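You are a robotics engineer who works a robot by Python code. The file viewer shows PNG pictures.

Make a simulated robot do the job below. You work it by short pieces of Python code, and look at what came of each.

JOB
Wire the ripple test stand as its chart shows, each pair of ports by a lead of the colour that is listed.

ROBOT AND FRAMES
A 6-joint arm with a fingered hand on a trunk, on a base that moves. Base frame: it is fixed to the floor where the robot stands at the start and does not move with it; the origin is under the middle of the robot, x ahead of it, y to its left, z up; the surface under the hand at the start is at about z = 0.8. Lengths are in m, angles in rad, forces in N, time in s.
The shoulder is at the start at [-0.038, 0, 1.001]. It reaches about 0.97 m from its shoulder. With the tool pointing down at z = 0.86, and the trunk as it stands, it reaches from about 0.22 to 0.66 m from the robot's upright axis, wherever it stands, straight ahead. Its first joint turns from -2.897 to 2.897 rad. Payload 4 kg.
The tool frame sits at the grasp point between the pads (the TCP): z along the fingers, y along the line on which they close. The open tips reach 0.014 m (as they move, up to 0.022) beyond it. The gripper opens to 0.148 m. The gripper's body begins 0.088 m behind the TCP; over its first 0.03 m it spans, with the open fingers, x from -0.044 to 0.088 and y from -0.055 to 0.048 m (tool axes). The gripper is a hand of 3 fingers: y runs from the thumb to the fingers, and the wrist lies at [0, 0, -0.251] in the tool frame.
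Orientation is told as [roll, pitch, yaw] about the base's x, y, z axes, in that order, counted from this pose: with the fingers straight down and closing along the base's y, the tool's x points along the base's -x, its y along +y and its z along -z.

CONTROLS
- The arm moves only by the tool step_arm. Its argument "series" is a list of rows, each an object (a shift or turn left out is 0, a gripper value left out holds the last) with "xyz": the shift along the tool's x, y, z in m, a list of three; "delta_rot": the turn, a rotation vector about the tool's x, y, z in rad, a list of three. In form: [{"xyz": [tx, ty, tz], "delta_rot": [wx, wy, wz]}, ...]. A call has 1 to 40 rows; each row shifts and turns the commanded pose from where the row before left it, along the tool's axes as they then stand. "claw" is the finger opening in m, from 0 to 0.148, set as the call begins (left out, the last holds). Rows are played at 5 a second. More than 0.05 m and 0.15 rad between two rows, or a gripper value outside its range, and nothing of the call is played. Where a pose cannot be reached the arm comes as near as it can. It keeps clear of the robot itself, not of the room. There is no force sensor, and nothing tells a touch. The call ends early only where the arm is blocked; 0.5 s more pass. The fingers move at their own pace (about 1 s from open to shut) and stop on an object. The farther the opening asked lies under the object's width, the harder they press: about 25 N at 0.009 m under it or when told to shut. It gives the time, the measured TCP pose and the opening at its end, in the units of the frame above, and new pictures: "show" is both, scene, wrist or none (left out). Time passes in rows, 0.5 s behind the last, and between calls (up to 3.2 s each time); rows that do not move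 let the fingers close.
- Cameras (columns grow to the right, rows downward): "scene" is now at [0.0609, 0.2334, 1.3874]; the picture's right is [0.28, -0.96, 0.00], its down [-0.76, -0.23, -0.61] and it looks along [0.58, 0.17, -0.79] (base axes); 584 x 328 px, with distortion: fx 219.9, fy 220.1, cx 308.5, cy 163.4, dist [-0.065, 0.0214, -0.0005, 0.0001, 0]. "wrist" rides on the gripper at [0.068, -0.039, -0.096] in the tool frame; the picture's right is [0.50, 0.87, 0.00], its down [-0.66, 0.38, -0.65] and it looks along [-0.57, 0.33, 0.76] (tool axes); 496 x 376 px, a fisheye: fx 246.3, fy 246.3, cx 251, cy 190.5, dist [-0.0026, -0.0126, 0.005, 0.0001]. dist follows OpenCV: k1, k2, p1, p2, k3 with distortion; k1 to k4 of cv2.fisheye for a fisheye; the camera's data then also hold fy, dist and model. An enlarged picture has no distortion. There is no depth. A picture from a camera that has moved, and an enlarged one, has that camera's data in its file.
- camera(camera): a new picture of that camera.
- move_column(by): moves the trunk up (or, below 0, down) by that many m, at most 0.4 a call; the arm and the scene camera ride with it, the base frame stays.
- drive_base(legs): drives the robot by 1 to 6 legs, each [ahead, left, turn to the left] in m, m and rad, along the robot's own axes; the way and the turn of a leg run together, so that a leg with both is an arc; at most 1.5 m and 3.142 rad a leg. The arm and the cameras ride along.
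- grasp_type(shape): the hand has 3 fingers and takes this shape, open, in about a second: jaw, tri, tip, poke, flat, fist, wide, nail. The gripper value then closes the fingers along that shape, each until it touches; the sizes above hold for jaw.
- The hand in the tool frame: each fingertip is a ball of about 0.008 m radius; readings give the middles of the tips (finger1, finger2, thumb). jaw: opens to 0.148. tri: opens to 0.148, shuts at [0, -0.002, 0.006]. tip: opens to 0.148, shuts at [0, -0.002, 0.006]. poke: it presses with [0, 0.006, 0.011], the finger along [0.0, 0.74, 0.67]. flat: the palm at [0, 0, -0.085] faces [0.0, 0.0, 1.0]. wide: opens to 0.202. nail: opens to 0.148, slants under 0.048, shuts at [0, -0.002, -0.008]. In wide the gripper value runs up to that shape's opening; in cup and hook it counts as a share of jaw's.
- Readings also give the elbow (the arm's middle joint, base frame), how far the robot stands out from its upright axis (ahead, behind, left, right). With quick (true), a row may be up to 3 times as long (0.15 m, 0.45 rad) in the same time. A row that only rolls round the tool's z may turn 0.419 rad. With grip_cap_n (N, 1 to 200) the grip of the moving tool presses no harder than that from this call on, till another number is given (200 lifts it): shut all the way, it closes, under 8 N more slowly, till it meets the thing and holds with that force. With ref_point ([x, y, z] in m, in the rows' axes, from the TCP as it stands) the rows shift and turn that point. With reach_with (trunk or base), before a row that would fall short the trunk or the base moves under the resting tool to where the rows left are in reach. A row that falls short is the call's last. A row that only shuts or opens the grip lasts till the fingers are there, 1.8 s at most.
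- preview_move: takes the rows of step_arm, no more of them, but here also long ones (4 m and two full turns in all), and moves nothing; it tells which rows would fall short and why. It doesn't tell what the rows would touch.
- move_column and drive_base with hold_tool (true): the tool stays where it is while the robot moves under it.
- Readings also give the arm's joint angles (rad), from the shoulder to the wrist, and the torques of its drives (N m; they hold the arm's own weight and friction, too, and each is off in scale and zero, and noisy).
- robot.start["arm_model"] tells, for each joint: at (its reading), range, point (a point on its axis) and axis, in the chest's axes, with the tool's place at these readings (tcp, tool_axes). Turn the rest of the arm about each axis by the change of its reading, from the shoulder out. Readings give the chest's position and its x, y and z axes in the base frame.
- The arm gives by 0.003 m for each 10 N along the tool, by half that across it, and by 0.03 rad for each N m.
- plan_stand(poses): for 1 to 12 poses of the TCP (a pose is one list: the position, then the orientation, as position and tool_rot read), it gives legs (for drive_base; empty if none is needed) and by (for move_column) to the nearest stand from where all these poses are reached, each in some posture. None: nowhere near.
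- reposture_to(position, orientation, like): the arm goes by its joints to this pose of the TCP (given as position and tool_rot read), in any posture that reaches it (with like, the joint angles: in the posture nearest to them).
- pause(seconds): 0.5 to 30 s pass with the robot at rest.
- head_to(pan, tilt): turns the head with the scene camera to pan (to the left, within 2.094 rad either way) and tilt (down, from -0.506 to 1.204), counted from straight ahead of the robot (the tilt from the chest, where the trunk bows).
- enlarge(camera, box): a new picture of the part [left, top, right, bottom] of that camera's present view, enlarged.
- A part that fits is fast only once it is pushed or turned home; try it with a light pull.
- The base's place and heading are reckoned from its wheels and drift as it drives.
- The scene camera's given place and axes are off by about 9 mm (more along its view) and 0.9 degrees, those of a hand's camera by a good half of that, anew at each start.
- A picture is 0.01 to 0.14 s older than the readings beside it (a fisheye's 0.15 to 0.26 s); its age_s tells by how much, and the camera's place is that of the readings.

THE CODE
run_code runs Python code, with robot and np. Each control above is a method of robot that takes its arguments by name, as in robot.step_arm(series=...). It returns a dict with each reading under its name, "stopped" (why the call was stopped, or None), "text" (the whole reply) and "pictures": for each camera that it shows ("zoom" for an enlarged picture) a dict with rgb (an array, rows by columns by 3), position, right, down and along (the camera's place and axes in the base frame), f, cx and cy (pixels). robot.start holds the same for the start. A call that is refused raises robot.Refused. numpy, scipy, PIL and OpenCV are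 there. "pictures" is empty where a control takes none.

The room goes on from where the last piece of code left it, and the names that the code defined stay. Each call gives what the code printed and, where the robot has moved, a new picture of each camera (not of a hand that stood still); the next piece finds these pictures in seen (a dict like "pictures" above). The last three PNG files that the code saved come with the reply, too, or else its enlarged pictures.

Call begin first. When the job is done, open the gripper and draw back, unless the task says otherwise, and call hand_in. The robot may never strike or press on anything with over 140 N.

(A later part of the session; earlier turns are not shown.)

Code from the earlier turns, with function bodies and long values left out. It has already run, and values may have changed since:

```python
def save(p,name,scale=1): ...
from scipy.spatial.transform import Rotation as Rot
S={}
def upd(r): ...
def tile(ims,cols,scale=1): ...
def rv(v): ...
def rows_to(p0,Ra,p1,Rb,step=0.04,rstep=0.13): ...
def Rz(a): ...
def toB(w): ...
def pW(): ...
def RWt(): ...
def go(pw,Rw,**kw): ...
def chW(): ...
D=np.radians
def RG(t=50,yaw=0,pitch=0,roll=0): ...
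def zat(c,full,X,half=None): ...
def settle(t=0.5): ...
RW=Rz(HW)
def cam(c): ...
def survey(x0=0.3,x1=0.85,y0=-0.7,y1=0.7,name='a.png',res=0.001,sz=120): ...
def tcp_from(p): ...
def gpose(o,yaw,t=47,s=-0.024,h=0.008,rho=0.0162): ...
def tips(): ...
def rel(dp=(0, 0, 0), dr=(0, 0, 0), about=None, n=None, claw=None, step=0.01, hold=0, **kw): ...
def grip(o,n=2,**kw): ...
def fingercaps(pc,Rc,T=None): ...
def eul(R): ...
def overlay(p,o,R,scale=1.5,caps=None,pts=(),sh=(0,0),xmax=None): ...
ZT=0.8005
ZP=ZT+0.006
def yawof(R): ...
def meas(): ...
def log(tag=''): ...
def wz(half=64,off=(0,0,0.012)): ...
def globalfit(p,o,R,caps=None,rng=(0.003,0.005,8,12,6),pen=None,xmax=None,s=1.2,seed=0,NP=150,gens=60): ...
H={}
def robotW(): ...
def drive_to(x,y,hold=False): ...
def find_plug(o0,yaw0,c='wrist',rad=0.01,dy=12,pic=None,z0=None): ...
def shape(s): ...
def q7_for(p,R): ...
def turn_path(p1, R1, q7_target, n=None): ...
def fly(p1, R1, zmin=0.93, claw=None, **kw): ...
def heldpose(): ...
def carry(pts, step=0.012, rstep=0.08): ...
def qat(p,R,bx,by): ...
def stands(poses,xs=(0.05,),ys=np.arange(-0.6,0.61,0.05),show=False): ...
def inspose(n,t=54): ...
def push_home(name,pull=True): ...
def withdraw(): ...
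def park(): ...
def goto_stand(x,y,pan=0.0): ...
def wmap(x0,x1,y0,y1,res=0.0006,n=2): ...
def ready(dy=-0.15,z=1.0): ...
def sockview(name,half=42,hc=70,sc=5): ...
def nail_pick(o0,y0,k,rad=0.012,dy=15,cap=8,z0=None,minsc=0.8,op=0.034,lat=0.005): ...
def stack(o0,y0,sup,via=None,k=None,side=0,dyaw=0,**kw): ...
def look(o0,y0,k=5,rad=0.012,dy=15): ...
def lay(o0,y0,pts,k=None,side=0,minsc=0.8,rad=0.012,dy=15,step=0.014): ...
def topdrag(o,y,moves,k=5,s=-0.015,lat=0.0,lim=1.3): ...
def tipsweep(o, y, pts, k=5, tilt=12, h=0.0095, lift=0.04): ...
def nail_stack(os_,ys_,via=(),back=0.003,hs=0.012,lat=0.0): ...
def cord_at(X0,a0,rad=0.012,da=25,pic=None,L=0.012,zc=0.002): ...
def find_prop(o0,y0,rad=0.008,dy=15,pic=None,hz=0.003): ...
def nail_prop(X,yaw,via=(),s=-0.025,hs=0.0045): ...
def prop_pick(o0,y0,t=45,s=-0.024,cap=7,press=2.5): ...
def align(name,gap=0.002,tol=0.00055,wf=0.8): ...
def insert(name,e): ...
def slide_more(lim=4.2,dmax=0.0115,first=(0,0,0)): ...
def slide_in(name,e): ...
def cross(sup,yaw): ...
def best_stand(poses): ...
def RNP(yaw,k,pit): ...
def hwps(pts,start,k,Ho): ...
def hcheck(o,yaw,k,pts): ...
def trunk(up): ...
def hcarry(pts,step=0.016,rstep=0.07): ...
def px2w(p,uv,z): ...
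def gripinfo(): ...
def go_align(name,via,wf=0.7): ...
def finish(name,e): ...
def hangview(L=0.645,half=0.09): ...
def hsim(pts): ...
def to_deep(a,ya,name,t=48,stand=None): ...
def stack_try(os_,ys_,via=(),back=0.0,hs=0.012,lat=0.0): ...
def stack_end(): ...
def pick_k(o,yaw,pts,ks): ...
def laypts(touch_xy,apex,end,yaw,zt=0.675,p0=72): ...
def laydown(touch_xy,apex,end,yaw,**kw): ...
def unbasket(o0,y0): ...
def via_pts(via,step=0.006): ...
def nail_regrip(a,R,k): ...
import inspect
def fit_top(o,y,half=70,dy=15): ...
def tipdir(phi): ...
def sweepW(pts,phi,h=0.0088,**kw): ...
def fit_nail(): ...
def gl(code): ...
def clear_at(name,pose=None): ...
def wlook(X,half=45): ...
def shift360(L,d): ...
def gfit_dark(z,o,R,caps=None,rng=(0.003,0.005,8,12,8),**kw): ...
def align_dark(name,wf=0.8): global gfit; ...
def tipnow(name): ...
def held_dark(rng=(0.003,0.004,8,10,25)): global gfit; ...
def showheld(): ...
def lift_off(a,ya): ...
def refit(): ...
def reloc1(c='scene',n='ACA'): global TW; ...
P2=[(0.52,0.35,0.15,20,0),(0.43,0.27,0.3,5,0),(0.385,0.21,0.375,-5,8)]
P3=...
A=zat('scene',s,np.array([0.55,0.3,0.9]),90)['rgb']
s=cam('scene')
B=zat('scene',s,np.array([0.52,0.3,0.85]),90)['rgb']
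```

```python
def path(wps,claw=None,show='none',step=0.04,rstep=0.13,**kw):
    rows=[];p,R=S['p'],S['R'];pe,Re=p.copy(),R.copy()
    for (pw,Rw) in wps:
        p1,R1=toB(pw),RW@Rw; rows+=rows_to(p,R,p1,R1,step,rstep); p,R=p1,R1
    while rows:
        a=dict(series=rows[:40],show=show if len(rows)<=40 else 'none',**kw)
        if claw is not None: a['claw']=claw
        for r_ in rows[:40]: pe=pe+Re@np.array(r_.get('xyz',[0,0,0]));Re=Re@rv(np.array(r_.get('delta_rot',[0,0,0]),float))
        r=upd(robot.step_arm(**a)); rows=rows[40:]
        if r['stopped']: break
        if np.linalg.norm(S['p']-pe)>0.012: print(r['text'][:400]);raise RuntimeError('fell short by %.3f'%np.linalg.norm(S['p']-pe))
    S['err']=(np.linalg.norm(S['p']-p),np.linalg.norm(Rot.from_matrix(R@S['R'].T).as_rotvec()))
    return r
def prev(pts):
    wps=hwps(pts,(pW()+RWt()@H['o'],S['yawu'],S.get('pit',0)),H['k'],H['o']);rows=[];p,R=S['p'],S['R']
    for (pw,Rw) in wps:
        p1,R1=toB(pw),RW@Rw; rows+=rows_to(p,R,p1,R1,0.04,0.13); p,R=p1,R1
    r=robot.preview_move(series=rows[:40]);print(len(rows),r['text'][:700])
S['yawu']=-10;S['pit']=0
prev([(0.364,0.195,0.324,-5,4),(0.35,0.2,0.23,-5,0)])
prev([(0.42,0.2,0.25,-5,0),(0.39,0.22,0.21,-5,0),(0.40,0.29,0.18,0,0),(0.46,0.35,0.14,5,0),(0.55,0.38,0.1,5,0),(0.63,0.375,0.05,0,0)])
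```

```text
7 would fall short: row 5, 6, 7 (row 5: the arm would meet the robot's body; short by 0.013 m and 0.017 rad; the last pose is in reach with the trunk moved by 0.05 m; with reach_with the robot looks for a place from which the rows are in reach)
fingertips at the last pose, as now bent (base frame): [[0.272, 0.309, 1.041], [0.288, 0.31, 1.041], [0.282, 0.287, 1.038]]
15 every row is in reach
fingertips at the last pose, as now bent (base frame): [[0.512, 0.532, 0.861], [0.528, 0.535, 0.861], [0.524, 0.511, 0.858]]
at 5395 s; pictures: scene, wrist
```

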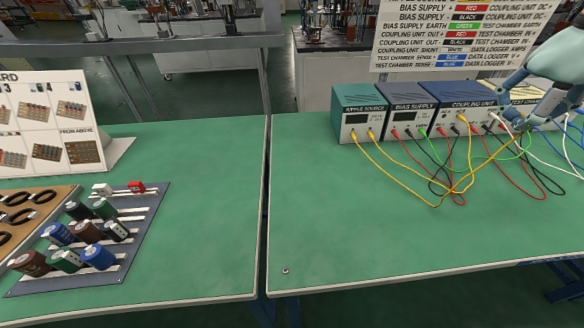

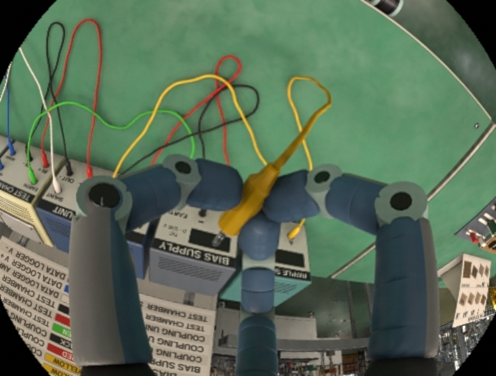

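```python
P3=[(0.42,0.2,0.25,-5,0),(0.39,0.22,0.21,-5,0),(0.40,0.29,0.18,0,0),(0.46,0.35,0.14,5,0),(0.55,0.38,0.1,5,0),(0.63,0.375,0.05,0,0)]
hcarry(P3,step=0.008)
m=survey(0.3,0.82,0.1,0.6,'b.png',0.0007);save(wmap(0.38,0.72,0.15,0.5,res=0.0006,n=3),'c.png')
```

```text
at [0.63  0.375 0.051] o 0.0134 gap 0.0229
at 5409 s; pictures: scene, wrist, b.png, c.png
```

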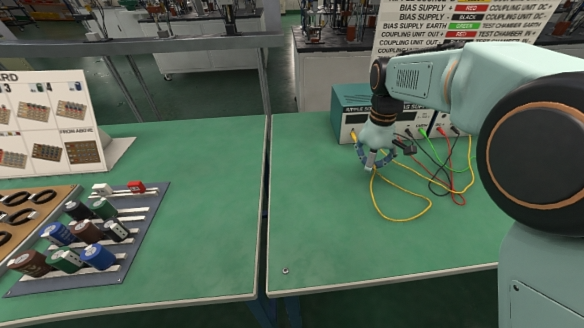

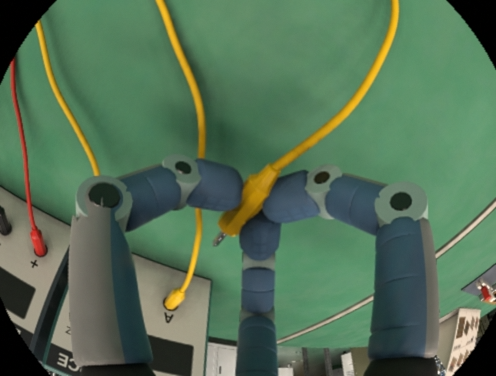

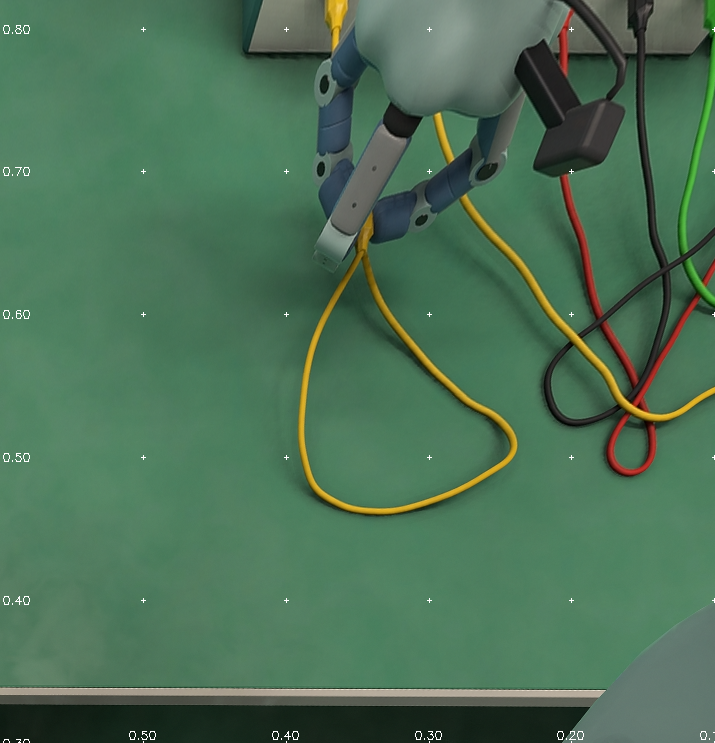

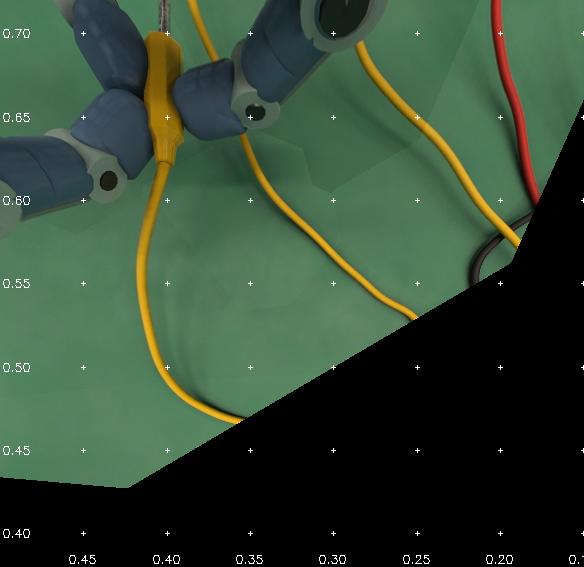

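```python
X,ac=cord_at((0.598,0.327),42);a,R,im=fit_nail()
s=cam('scene');save(tile([S['ovc'],im,zat('scene',s,X,25)['rgb']],3),'a.png',0.8)
c_=stands([gpose(X+[0.025,0,0],0,45,h=0.008)],xs=(0.06,),ys=np.array([0.5,0.55,0.6]),show=True)
```

```text
cord [0.5962 0.3288 0.8025] 45.0 sc 0.73
H [0.6296 0.3754 0.8572] -0.2 tips z 0.8595 tcp z 0.8495 fit [0.6322 0.3761 0.8595] [ 5.8 -1.1 -0.3] 1.44
0.06 0.50 m 1.13 True [[2.08, 1.59, 0.4, -0.79]]
0.06 0.55 m 1.39 True [[2.0, 1.5, 0.49, -0.76]]
0.06 0.60 m 1.63 True [[1.9, 1.42, 0.57, -0.73]]
at 5409 s; pictures: a.png
```

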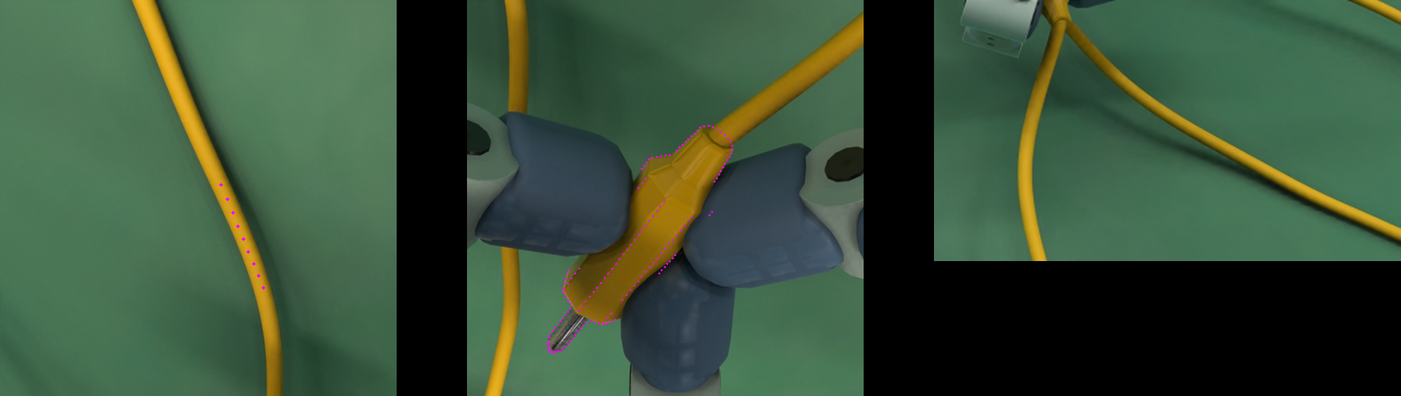

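```python
X,ac=cord_at((0.582,0.314),44);save(S['ovc'],'b.png',0.6);assert abs(ac-44)<10
pc,Rc=meas();H['o']=H['o']+Rc.T@np.array([0.002,0.0005,0.001]);S['pit']=0
a,ya=nail_prop(X,3,via=[(0.595,0.34,0.05,0),(0.59,0.318,0.03,2)])
```

```text
cord [0.5822 0.3138 0.8025] 47.0 sc 0.67
carried [0.6069 0.3146 0.8209] o 0.0134 gap 0.0229
release at [0.6075 0.3151 0.8108] 2.7
prop [0.6067 0.3159 0.8069] [ 9.  -0.1 34.1] sc 0.29 axis h at grip 6.4
at 5424 s; pictures: scene, wrist, b.png, a.png
```

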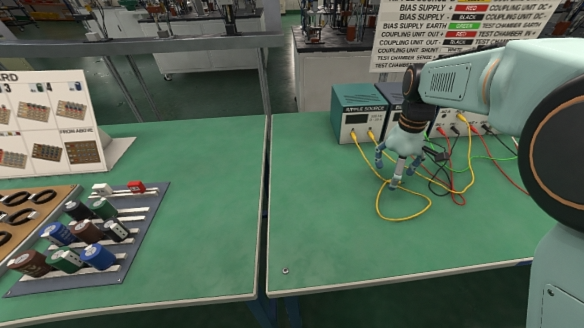

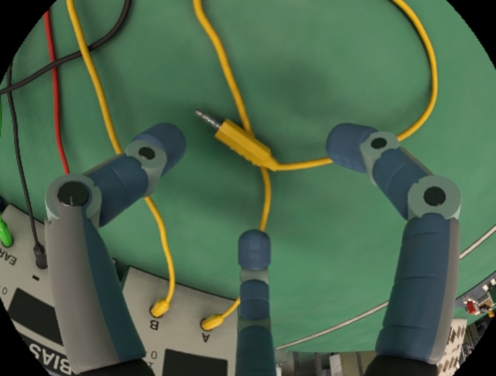

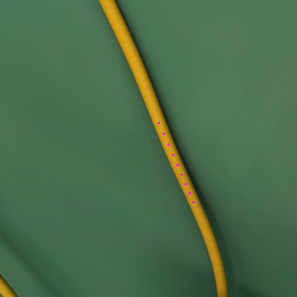

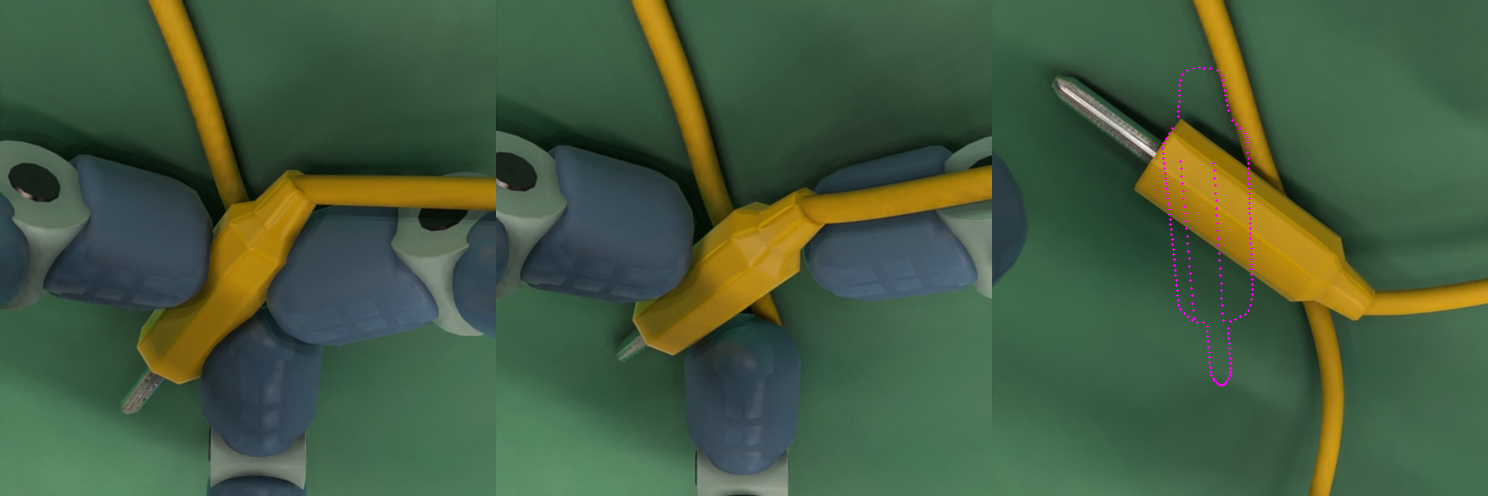

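```python
o,y,inf=find_plug([0.575,0.292],-95,z0=ZP+0.003,rad=0.015,dy=24);print(o,y,inf);RP=(o,y)
rel([0,0,0.06],step=0.015);settle()
save(wmap(0.38,0.72,0.15,0.5,res=0.0005,n=3),'c.png');save(S['ov'],'a.png',0.6)
```

```text
[0.5866 0.2942 0.8095] -96.53469824295071 {'sc': np.float64(1.8), 'dz': np.float64(0.7), 'pitch': np.float64(1.2)}
at 5426 s; pictures: scene, wrist, c.png, a.png
```

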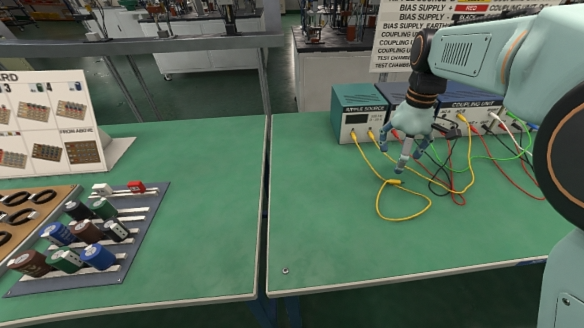

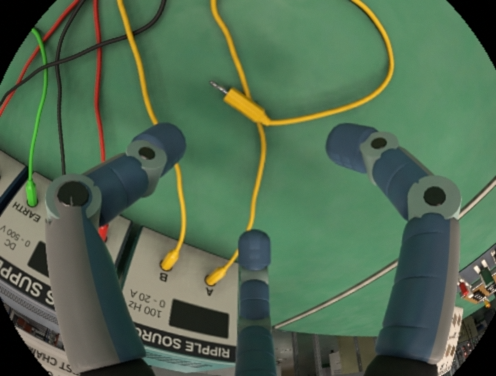

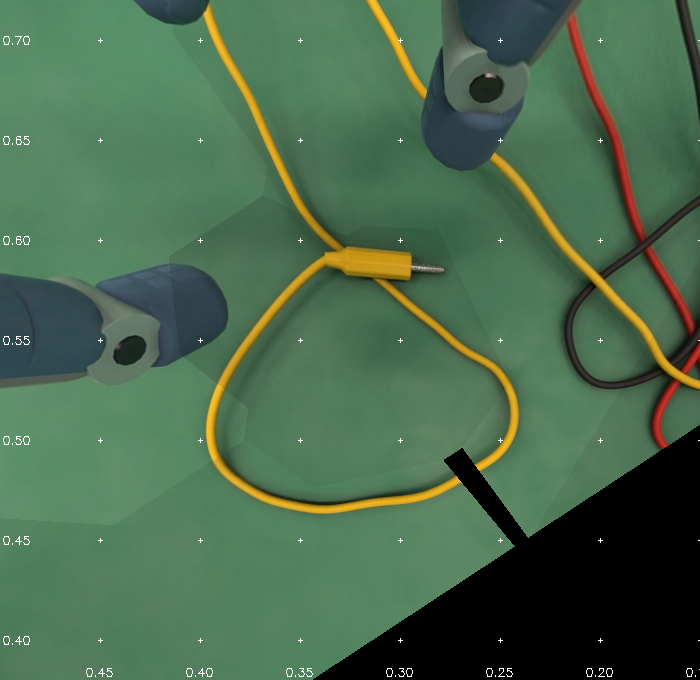

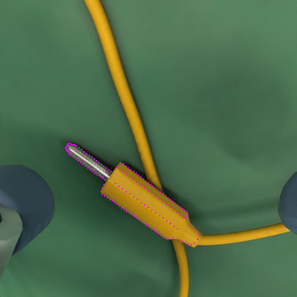

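```python
print(tipdir(110),tipdir(290))
sweepW([(0.505,0.335),(0.47,0.31),(0.44,0.285),(0.418,0.27)],110,h=0.0085)
rel([0.06,0.03,0.05],step=0.015);settle()
save(wmap(0.36,0.72,0.15,0.5,res=0.0005,n=3),'c.png')
```

```text
(np.float64(0.7482606253251766), 200, 2) (np.float64(0.2989828599393879), 200, 1)
turn 43 200 2
off [ 1.6  2.7 -0.8] tips h [0.017 0.031 0.032]
at 5443 s; pictures: scene, wrist, c.png
```

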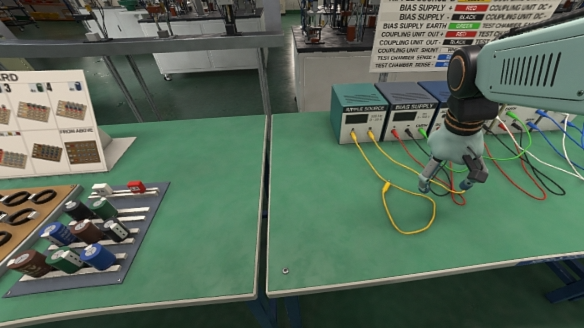

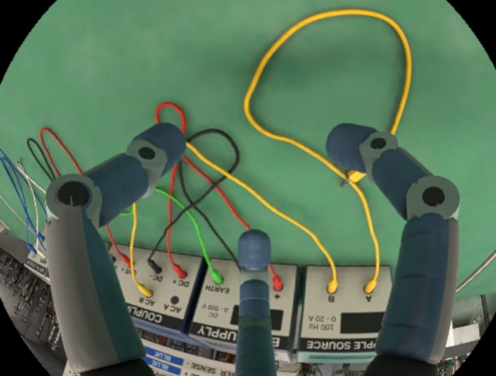

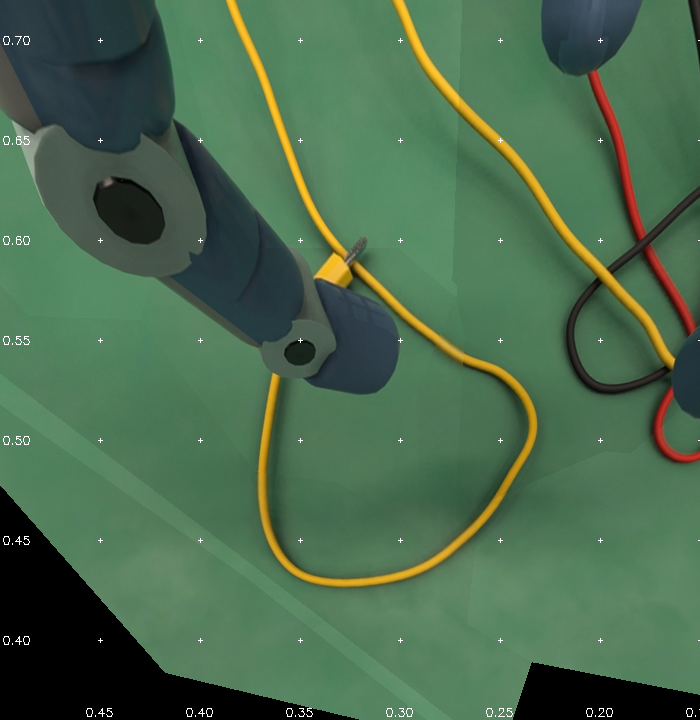

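```python
print(tipdir(0),tipdir(180))
sweepW([(0.47,0.39),(0.465,0.35),(0.455,0.318)],180 if tipdir(180)[0]<tipdir(0)[0] else 0,h=0.0085)
rel([0.07,0.0,0.07],step=0.015);settle()
save(wmap(0.36,0.72,0.15,0.5,res=0.0005,n=3),'c.png')
```

```text
(np.float64(0.2691985152766074), 90, 0) (np.float64(0.8982394938550549), 90, 1)
turn 15 90 0
off [2.2 0.4 0.1] tips h [0.032 0.016 0.032]
at 5458 s; pictures: scene, wrist, c.png
```

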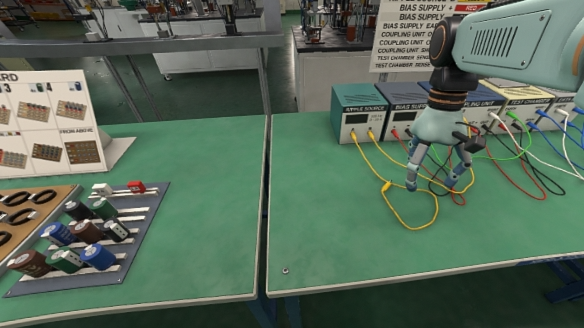

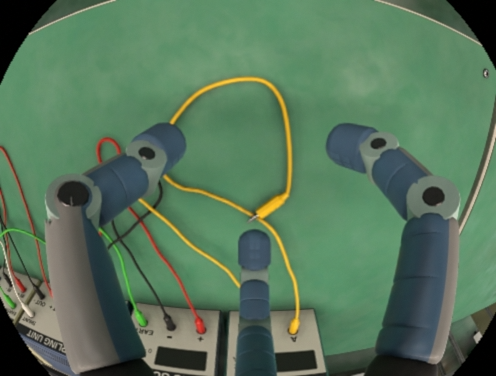

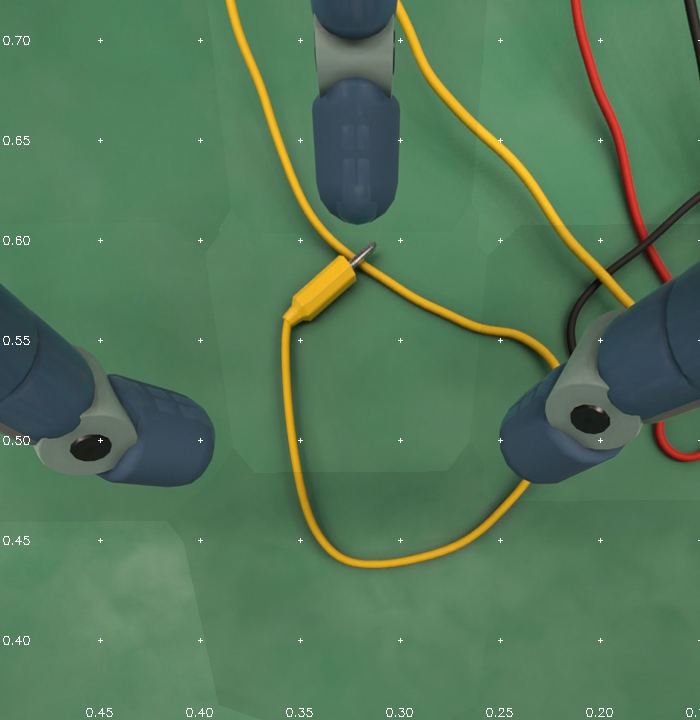

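```python
sweepW([(0.468,0.312),(0.445,0.32),(0.418,0.328)],90 if tipdir(90)[0]<tipdir(270)[0] else 270,h=0.0085)
rel([0.07,0.0,0.07],step=0.015);settle()
save(wmap(0.36,0.72,0.15,0.5,res=0.0005,n=3),'c.png');s=cam('scene');save(zat('scene',s,np.array([0.52,0.31,0.805]),55)['rgb'],'a.png')
```

```text
turn 32 180 1
off [-0.6  0.  -1.6] tips h [0.032 0.031 0.018]
at 5471 s; pictures: scene, wrist, c.png, a.png
```

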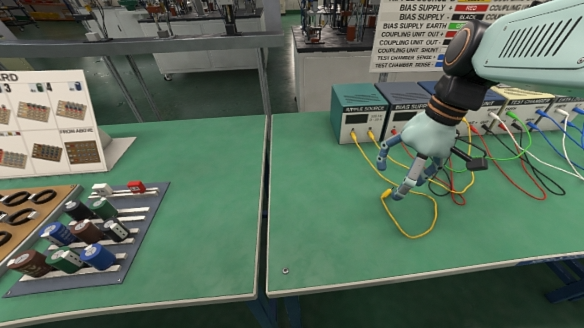

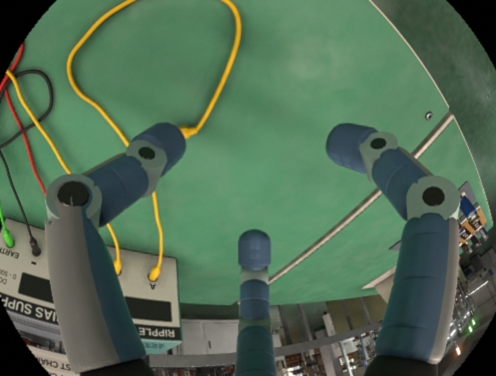

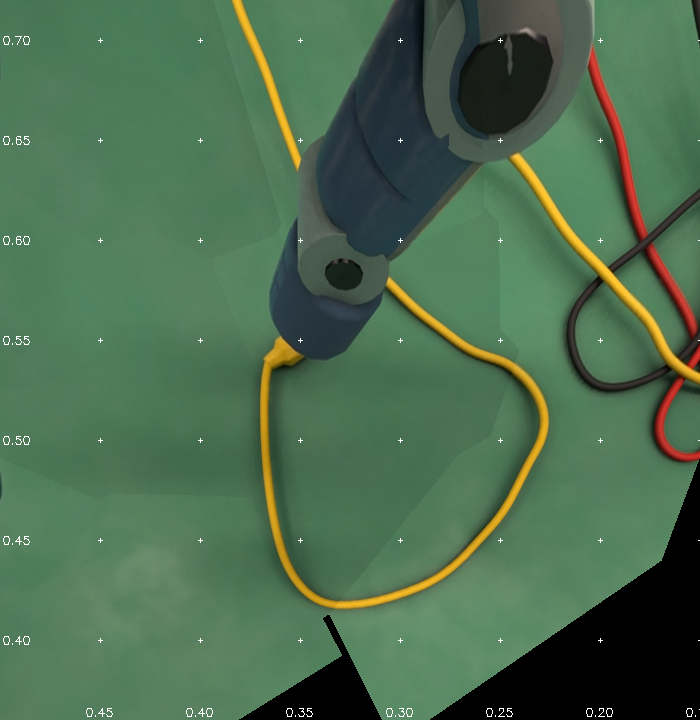

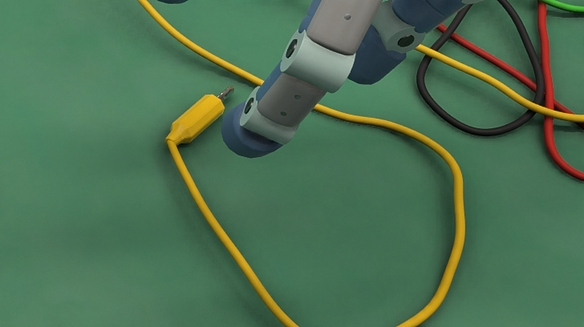

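```python
o,y=nail_pick([0.558,0.332,ZP],-60,4,rad=0.014,dy=18);S['yawu']=y;S['pit']=0
carry([(o[0],o[1],0.012,y),(0.585,0.355,0.02,-20),(0.60,0.362,0.03,0)],step=0.006)
a,R,im=fit_nail();X,ac=cord_at((0.594,0.32),42,rad=0.015)
save(tile([im,S['ovc']],2),'a.png',0.8);m=survey(0.36,0.8,0.15,0.55,'b.png',0.0007)
```

```text
found [0.5599 0.334  0.8065] -55.4 {'sc': np.float64(1.87), 'dz': np.float64(-0.2), 'pitch': np.float64(0.1)}
touch z -0.0013 o 0.0114 gap 0.0220 [0.0101 0.0096 0.0158]
carried [0.5986 0.3617 0.8379] o 0.0118 gap 0.0220
H [0.5986 0.3617 0.8379] -0.3 tips z 0.8394 tcp z 0.8299 fit [0.5996 0.362  0.839 ] [ 2.5  0.7 -0.6] 1.43
cord [0.5946 0.3195 0.8025] 51.0 sc 0.57
at 5495 s; pictures: scene, wrist, a.png, b.png
```

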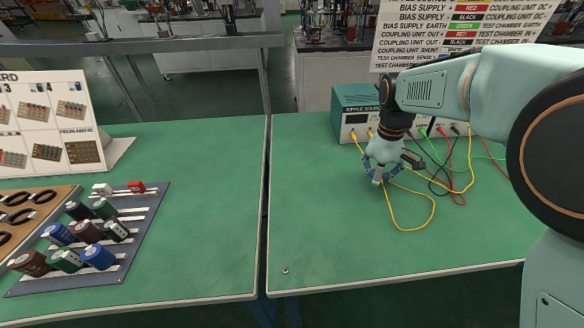

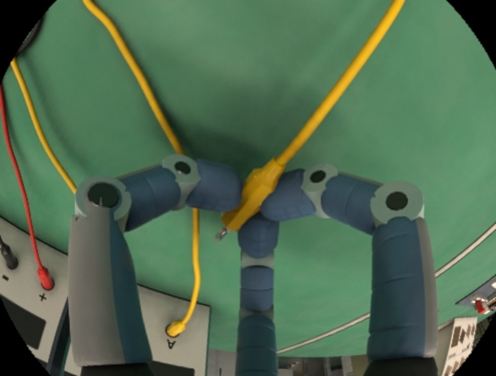

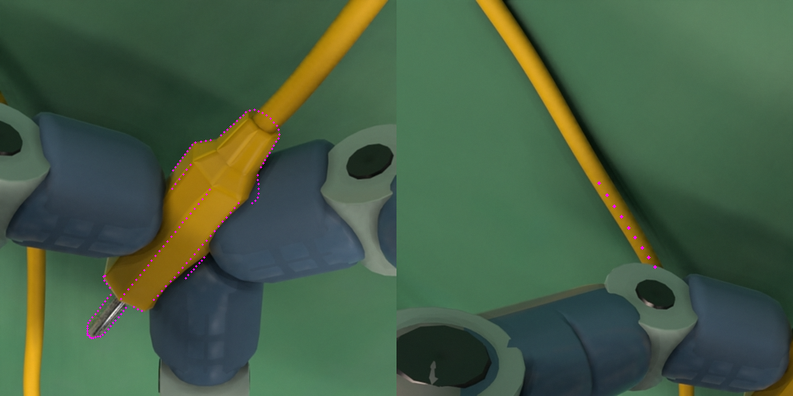

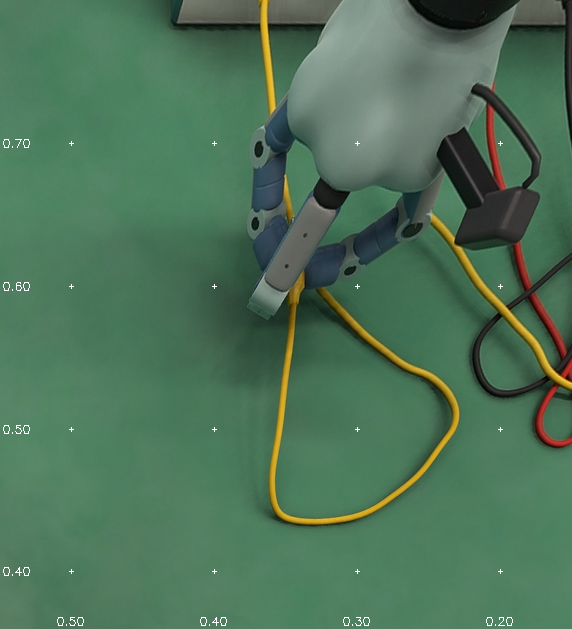

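```python
pc,Rc=meas();H['o']=H['o']+Rc.T@np.array([0.0007,0.0003,0.0006])
yw=4;tg=X+0.0235*Rz(D(yw))[:,0];carry([(tg[0]-0.01,tg[1]+0.004,0.026,2),(tg[0],tg[1],0.0135,yw)],step=0.006)
for i in range(3):
    o,y=heldpose();d=tg-o;d[2]=(ZP+0.0045+(0.003 if i==0 else 0)-o[2])
    if i<2 or np.linalg.norm(d)>0.0007: rel(d,step=0.002);settle()
o,y=heldpose();print('release at',o,round(y,1));B=wz(80,(0,0,0.0))
grip(0.021,3,grip_cap_n=200);settle();C=wz(80,(0,0,0.0));save(tile([B,C],2),'a.png',0.8)
```

```text
carried [0.6161 0.3206 0.8198] o 0.0113 gap 0.0220
release at [0.6184 0.3216 0.8114] 3.8
at 5503 s; pictures: scene, wrist, a.png
```

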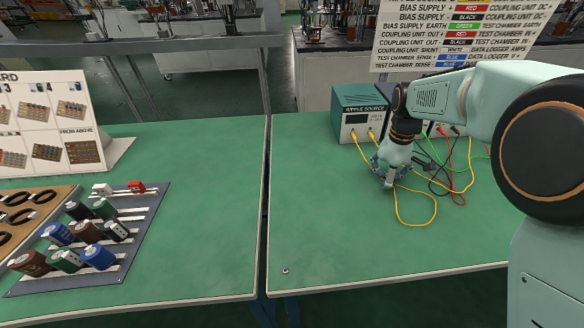

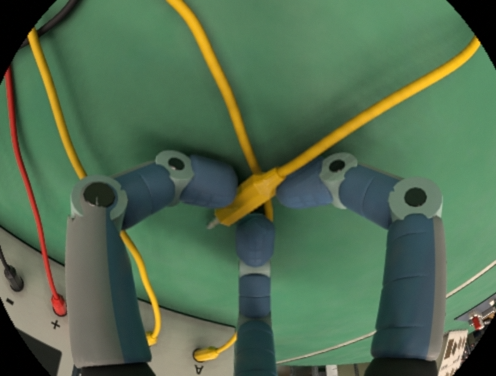

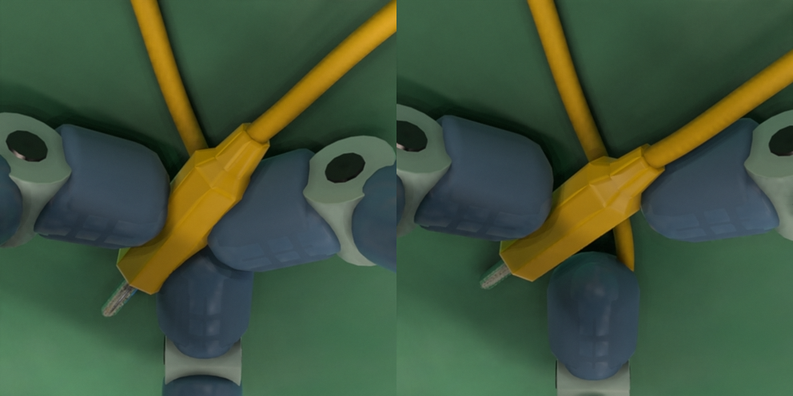

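```python
c=X.copy();c[2]=pW()[2]
rel([0,0,0.001],(0,0,D(-22)),about=pW(),step=0.002);settle();B=wz(80,(0,0,0.0))
grip(0.027,3);settle();C=wz(80,(0,0,0.0));save(tile([B,C],2),'a.png',0.8)
```

```text
at 5507 s; pictures: scene, wrist, a.png
```

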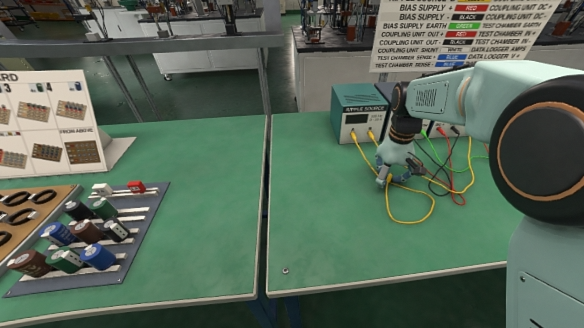

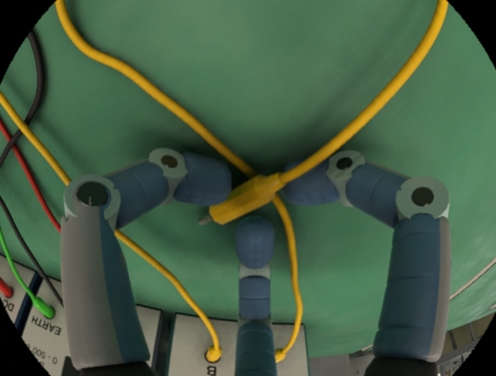

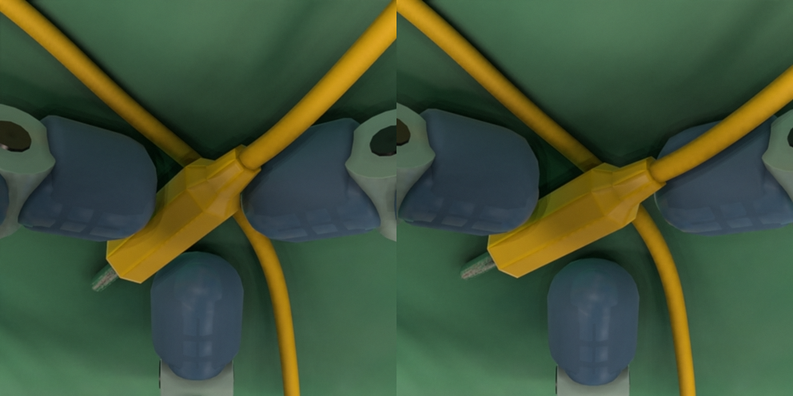

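```python
z=wz(70,(0,0,0.0));caps=fingercaps(*tcp_from(z));best=None
for yw_ in (-35,-50):
    for pit_ in (5,18):
        R1=Rz(D(yw_))@rv([0,D(pit_),0]);o1=np.array([0.606,0.311,ZP+0.0005])
        o2,y2,inf=find_plug(o1,yw_,z0=ZP+0.003,rad=0.012,dy=9,pic=z);o2[2]=ZP+0.0005
        a,R,sc=globalfit(z,o2,Rz(D(y2))@rv([0,D(pit_),0]),caps,rng=(0.004,0.004,8,14,30),NP=100,gens=40)
        if best is None or sc>best[0]: best=(sc,a,R)
sc,a,R=best;print(a,np.round(eul(R),1),sc)
s=cam('scene');save(tile([overlay(z,a,R,1,caps),zat('scene',s,np.array([0.56,0.34,0.81]),30)['rgb']],2),'a.png');pc,Rc=meas();print(pc+tips()@Rc.T)
```

```text
[0.6148 0.3101 0.8069] [ -3.6  11.6 -33.2] 1.709064307484833
[[0.5878 0.3406 0.811 ]
 [0.6216 0.3303 0.8102]
 [0.5955 0.3053 0.8109]]
at 5507 s; pictures: a.png
```

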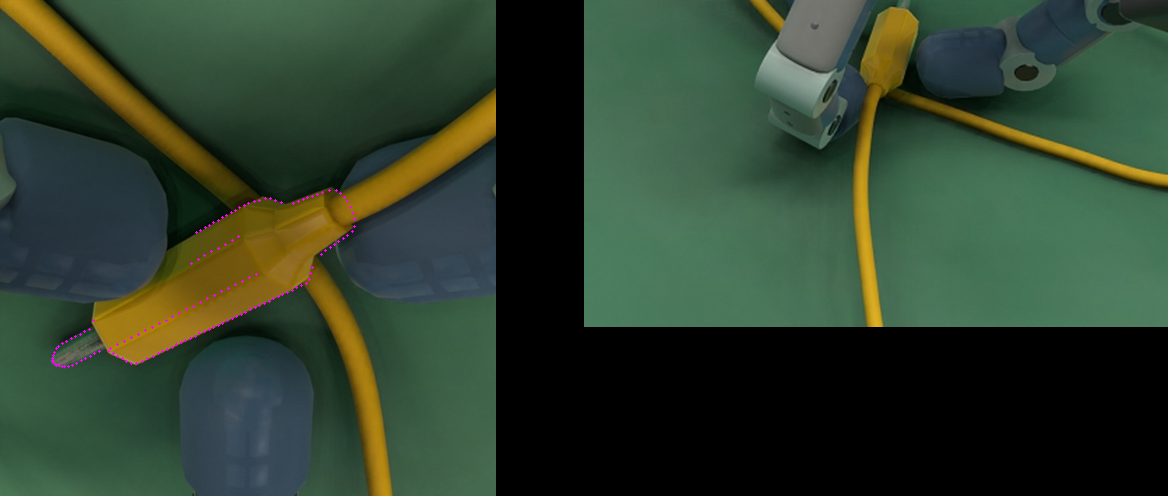

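```python
for g_ in (0.035,0.045,0.058): grip(g_,3)
settle();rel([0,0,0.012],step=0.002);rel([0,0,0.03],step=0.006);grip(0.075);settle();S.pop('yawu',None)
save(wmap(0.40,0.72,0.18,0.5,res=0.0005,n=3),'c.png')
```

```text
at 5516 s; pictures: scene, wrist, c.png
```

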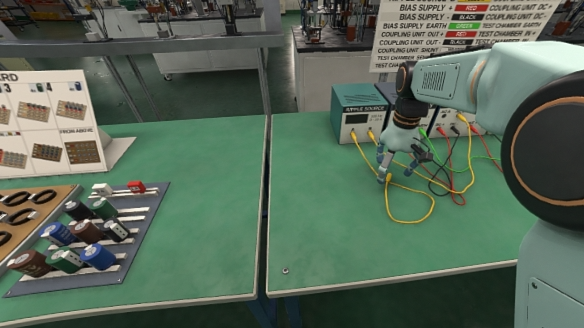

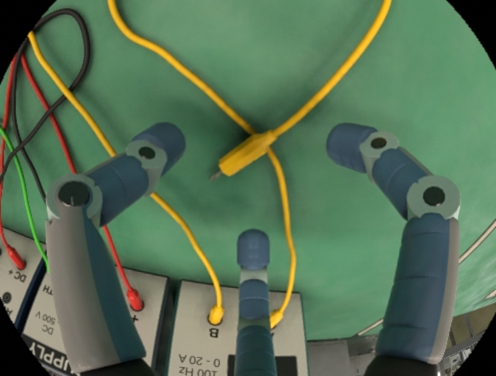

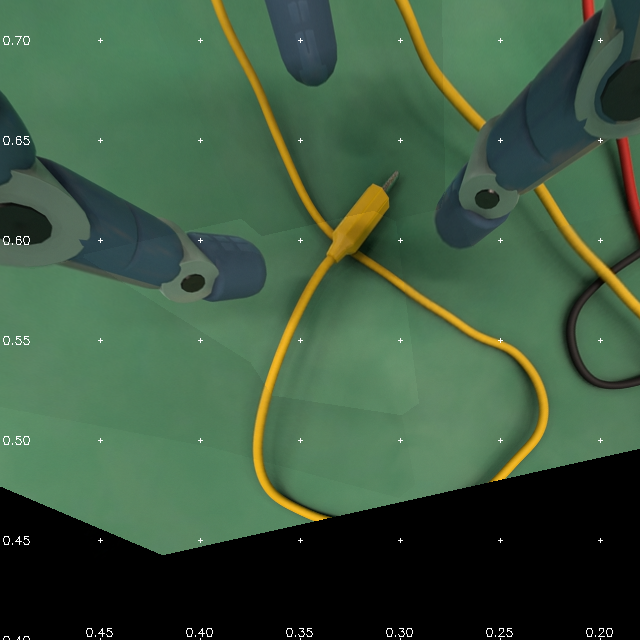

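```python
def fit_free(o0,y0,pic=None):
    o,y,inf=find_plug(o0,y0,z0=ZP+0.003,rad=0.01,dy=12,pic=pic);z=S['z'];caps=fingercaps(*tcp_from(z));best=None
    pen=lambda o,R:((o[:,2]-ZP-0.0002)/0.0008)**2*0.05
    for pit_ in (5,13):
        a,R,sc=globalfit(z,o-[0,0,0.0025],Rz(D(y))@rv([0,D(pit_),0]),caps,rng=(0.003,0.004,6,10,30),pen=pen,NP=120,gens=50)
        if best is None or sc>best[2]: best=(a,R,sc)
    a,R,sc=best;S['ov']=overlay(z,a,R,1,caps);print('free',a,np.round(eul(R),1),'sc %.2f'%sc,'axis h at grip %.1f'%(1000*((a-0.024*R[:,0])[2]-ZT)));return a,R,sc
a,R,sc=fit_free([0.619,0.31],-33);ya=yawof(R)
s=cam('scene');save(tile([S['ov'],zat('scene',s,a-0.02*R[:,0],16)['rgb']],2),'a.png')
for t_ in (42,45):
    c_=stands([gpose(a,ya,t_,h=0.008),inspose('ACA',48)],xs=(0.06,),ys=np.array([-0.1,-0.13]),show=True)
for by in (-0.15,-0.18,-0.21):
    for t_ in (42,45): print(by,t_,np.round(qat(*gpose(a,ya,t_,h=0.008),0.06,by),2) if qat(*gpose(a,ya,t_,h=0.008),0.06,by) is not None else None)
```

```text
free [0.62   0.3109 0.8067] [ -6.8   9.9 -33.3] sc 1.76 axis h at grip 10.3
0.06 -0.10 m 0.45 True [[0.94, -0.96, 1.35, 2.82], [1.44, -0.78, 0.45, 1.94]]
0.06 -0.13 m 0.66 True [[0.74, -0.95, 1.43, 2.75], [1.4, -0.82, 0.49, 2.0]]
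0.06 -0.10 m 0.32 True [[0.96, -1.02, 1.36, 2.86], [1.44, -0.78, 0.45, 1.94]]
0.06 -0.13 m 0.54 True [[0.76, -1.0, 1.43, 2.79], [1.4, -0.82, 0.49, 2.0]]
-0.15 42 [-0.99  1.    0.    0.53 -0.94  1.5   2.68]
-0.15 45 [-1.    1.    0.    0.56 -0.99  1.5   2.72]
-0.18 42 None
-0.18 45 None
-0.21 42 None
-0.21 45 None
at 5516 s; pictures: a.png
```

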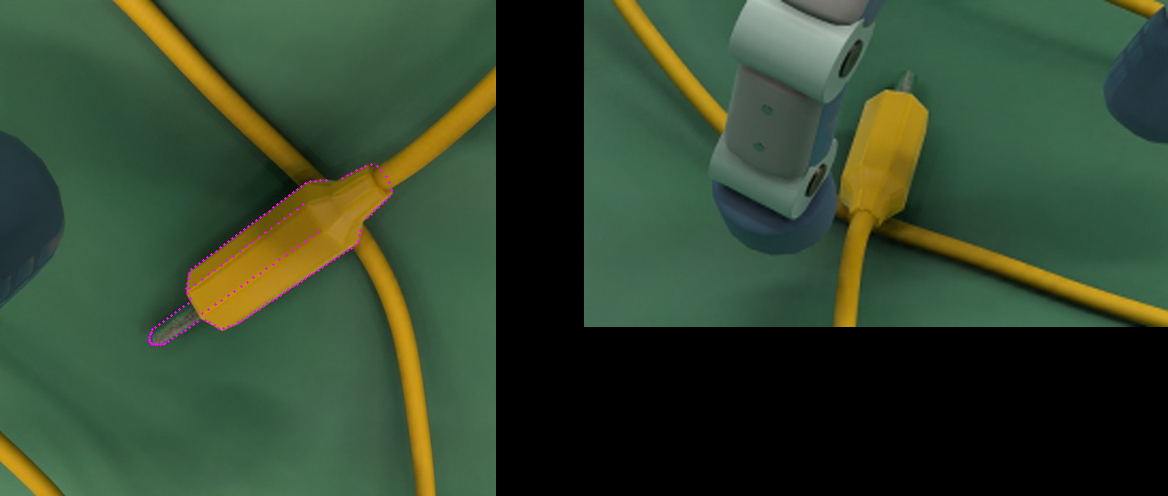

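```python
print(tipdir(-75))
sweepW([(0.6054,0.2935),(0.6105,0.2995),(0.6174,0.3063),(0.6225,0.3135)],-75,h=0.0086)
o,y,inf=find_plug([0.625,0.328],0,z0=ZP+0.003,rad=0.012,dy=24);print(o,y,inf)
a,R,sc=fit_free(o,y);ya=yawof(R)
save(tile([S['ov'],S['pre']],2),'a.png');save(wmap(0.50,0.70,0.22,0.42,res=0.0004,n=2),'c.png')
```

```text
(np.float64(0.5707118556671849), -165, 1)
turn 33 -165 1
off [0.3 1.2 0.1] tips h [0.031 0.032 0.016]
[0.6234 0.3276 0.8095] -28.405716706819472 {'sc': np.float64(0.65), 'dz': np.float64(0.0), 'pitch': np.float64(0.0)}
free [0.6301 0.3213 0.8068] [ 24.2   3.4 -38.1] sc 2.12 axis h at grip 7.7
at 5524 s; pictures: scene, wrist, a.png, c.png
```

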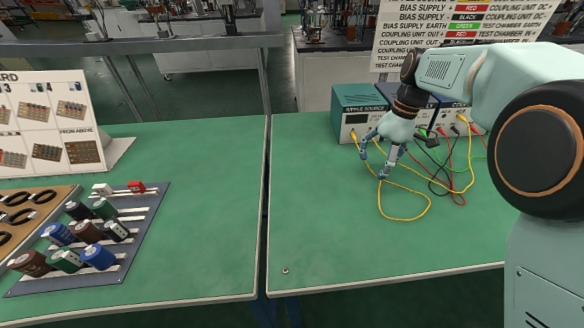

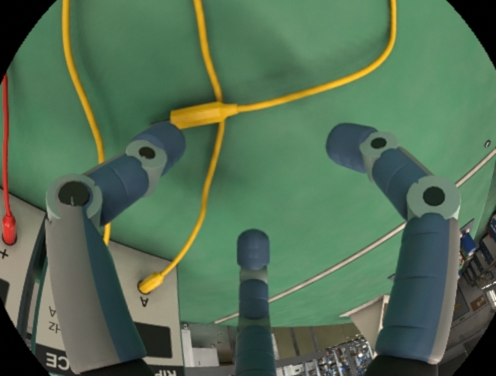

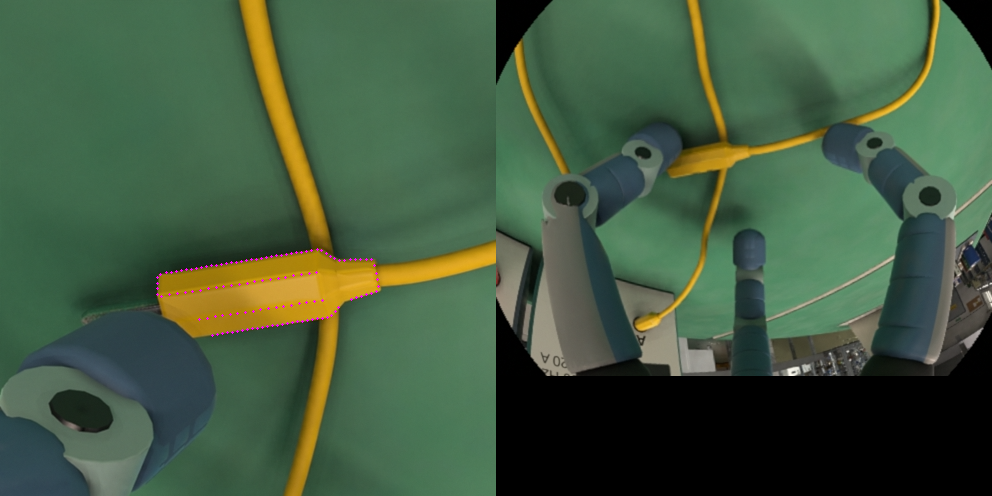

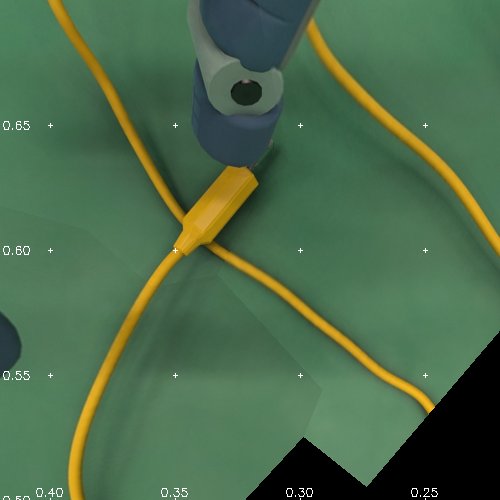

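```python
RPa=(a.copy(),ya)
for by in (-0.10,-0.12,-0.14):
    out=[]
    for h_,bk in ((0.008,0),(0.045,0.015)):
        p_,R_=gpose(a,ya,45,s=-0.021,h=h_);q_=qat(p_-bk*Rz(D(ya))[:,0],R_,0.06,by);out.append(None if q_ is None else np.round(q_[3:],2).tolist())
    print(by,out)
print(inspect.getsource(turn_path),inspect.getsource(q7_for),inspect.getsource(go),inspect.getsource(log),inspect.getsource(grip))
```

```text
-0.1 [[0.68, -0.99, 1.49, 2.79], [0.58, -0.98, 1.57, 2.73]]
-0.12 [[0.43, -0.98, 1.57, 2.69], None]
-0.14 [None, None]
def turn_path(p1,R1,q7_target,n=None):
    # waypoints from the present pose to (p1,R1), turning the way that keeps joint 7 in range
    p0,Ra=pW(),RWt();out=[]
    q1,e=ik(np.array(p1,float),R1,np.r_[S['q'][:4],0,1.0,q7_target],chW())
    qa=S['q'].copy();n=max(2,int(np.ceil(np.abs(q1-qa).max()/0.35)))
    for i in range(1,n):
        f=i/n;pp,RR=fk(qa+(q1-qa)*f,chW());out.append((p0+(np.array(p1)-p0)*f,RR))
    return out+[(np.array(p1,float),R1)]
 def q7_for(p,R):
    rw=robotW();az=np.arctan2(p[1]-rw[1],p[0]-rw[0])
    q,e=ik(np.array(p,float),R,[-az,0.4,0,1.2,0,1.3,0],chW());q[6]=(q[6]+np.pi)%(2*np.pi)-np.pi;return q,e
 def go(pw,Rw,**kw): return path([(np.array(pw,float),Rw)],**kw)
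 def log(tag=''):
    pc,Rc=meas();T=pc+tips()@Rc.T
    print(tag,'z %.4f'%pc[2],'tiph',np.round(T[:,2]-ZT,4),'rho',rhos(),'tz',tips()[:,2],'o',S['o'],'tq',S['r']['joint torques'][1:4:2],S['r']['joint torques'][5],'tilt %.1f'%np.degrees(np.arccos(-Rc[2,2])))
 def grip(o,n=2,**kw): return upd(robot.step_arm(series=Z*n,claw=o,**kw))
at 5524 s; pictures: none, as the robot has not moved
```

```python
rel([-0.04,0,0.08],step=0.02);shape('jaw');rw=robotW()
fly([rw[0]+0.48,rw[1]+0.18,1.0],RG(22,-5),zmin=0.95,claw=0.06)
drive_to(0.06,-0.085);upd(robot.head_to(pan=0.0,tilt=0.72));settle();reloc1()
p_,R_=gpose(a,ya,t=45,h=0.045);p_=p_-0.015*Rz(D(ya))[:,0]
fly(p_,R_,zmin=0.9,claw=0.06,grip_cap_n=200);print(S['q'].round(2))
a,R,sc=fit_free(a,ya);ya=yawof(R);save(S['ov'],'a.png')
```

```text
robot [ 0.0592 -0.0951 -0.0119] [0.536, 0.312, 0.343, 0.26]
reloc1 failed
[-0.98  0.89  0.    0.66 -0.98  1.55  2.76]
free [0.635  0.3126 0.8067] [-20.    9.  -35.6] sc 1.90 axis h at grip 10.0
at 5545 s; pictures: scene, wrist, a.png
```

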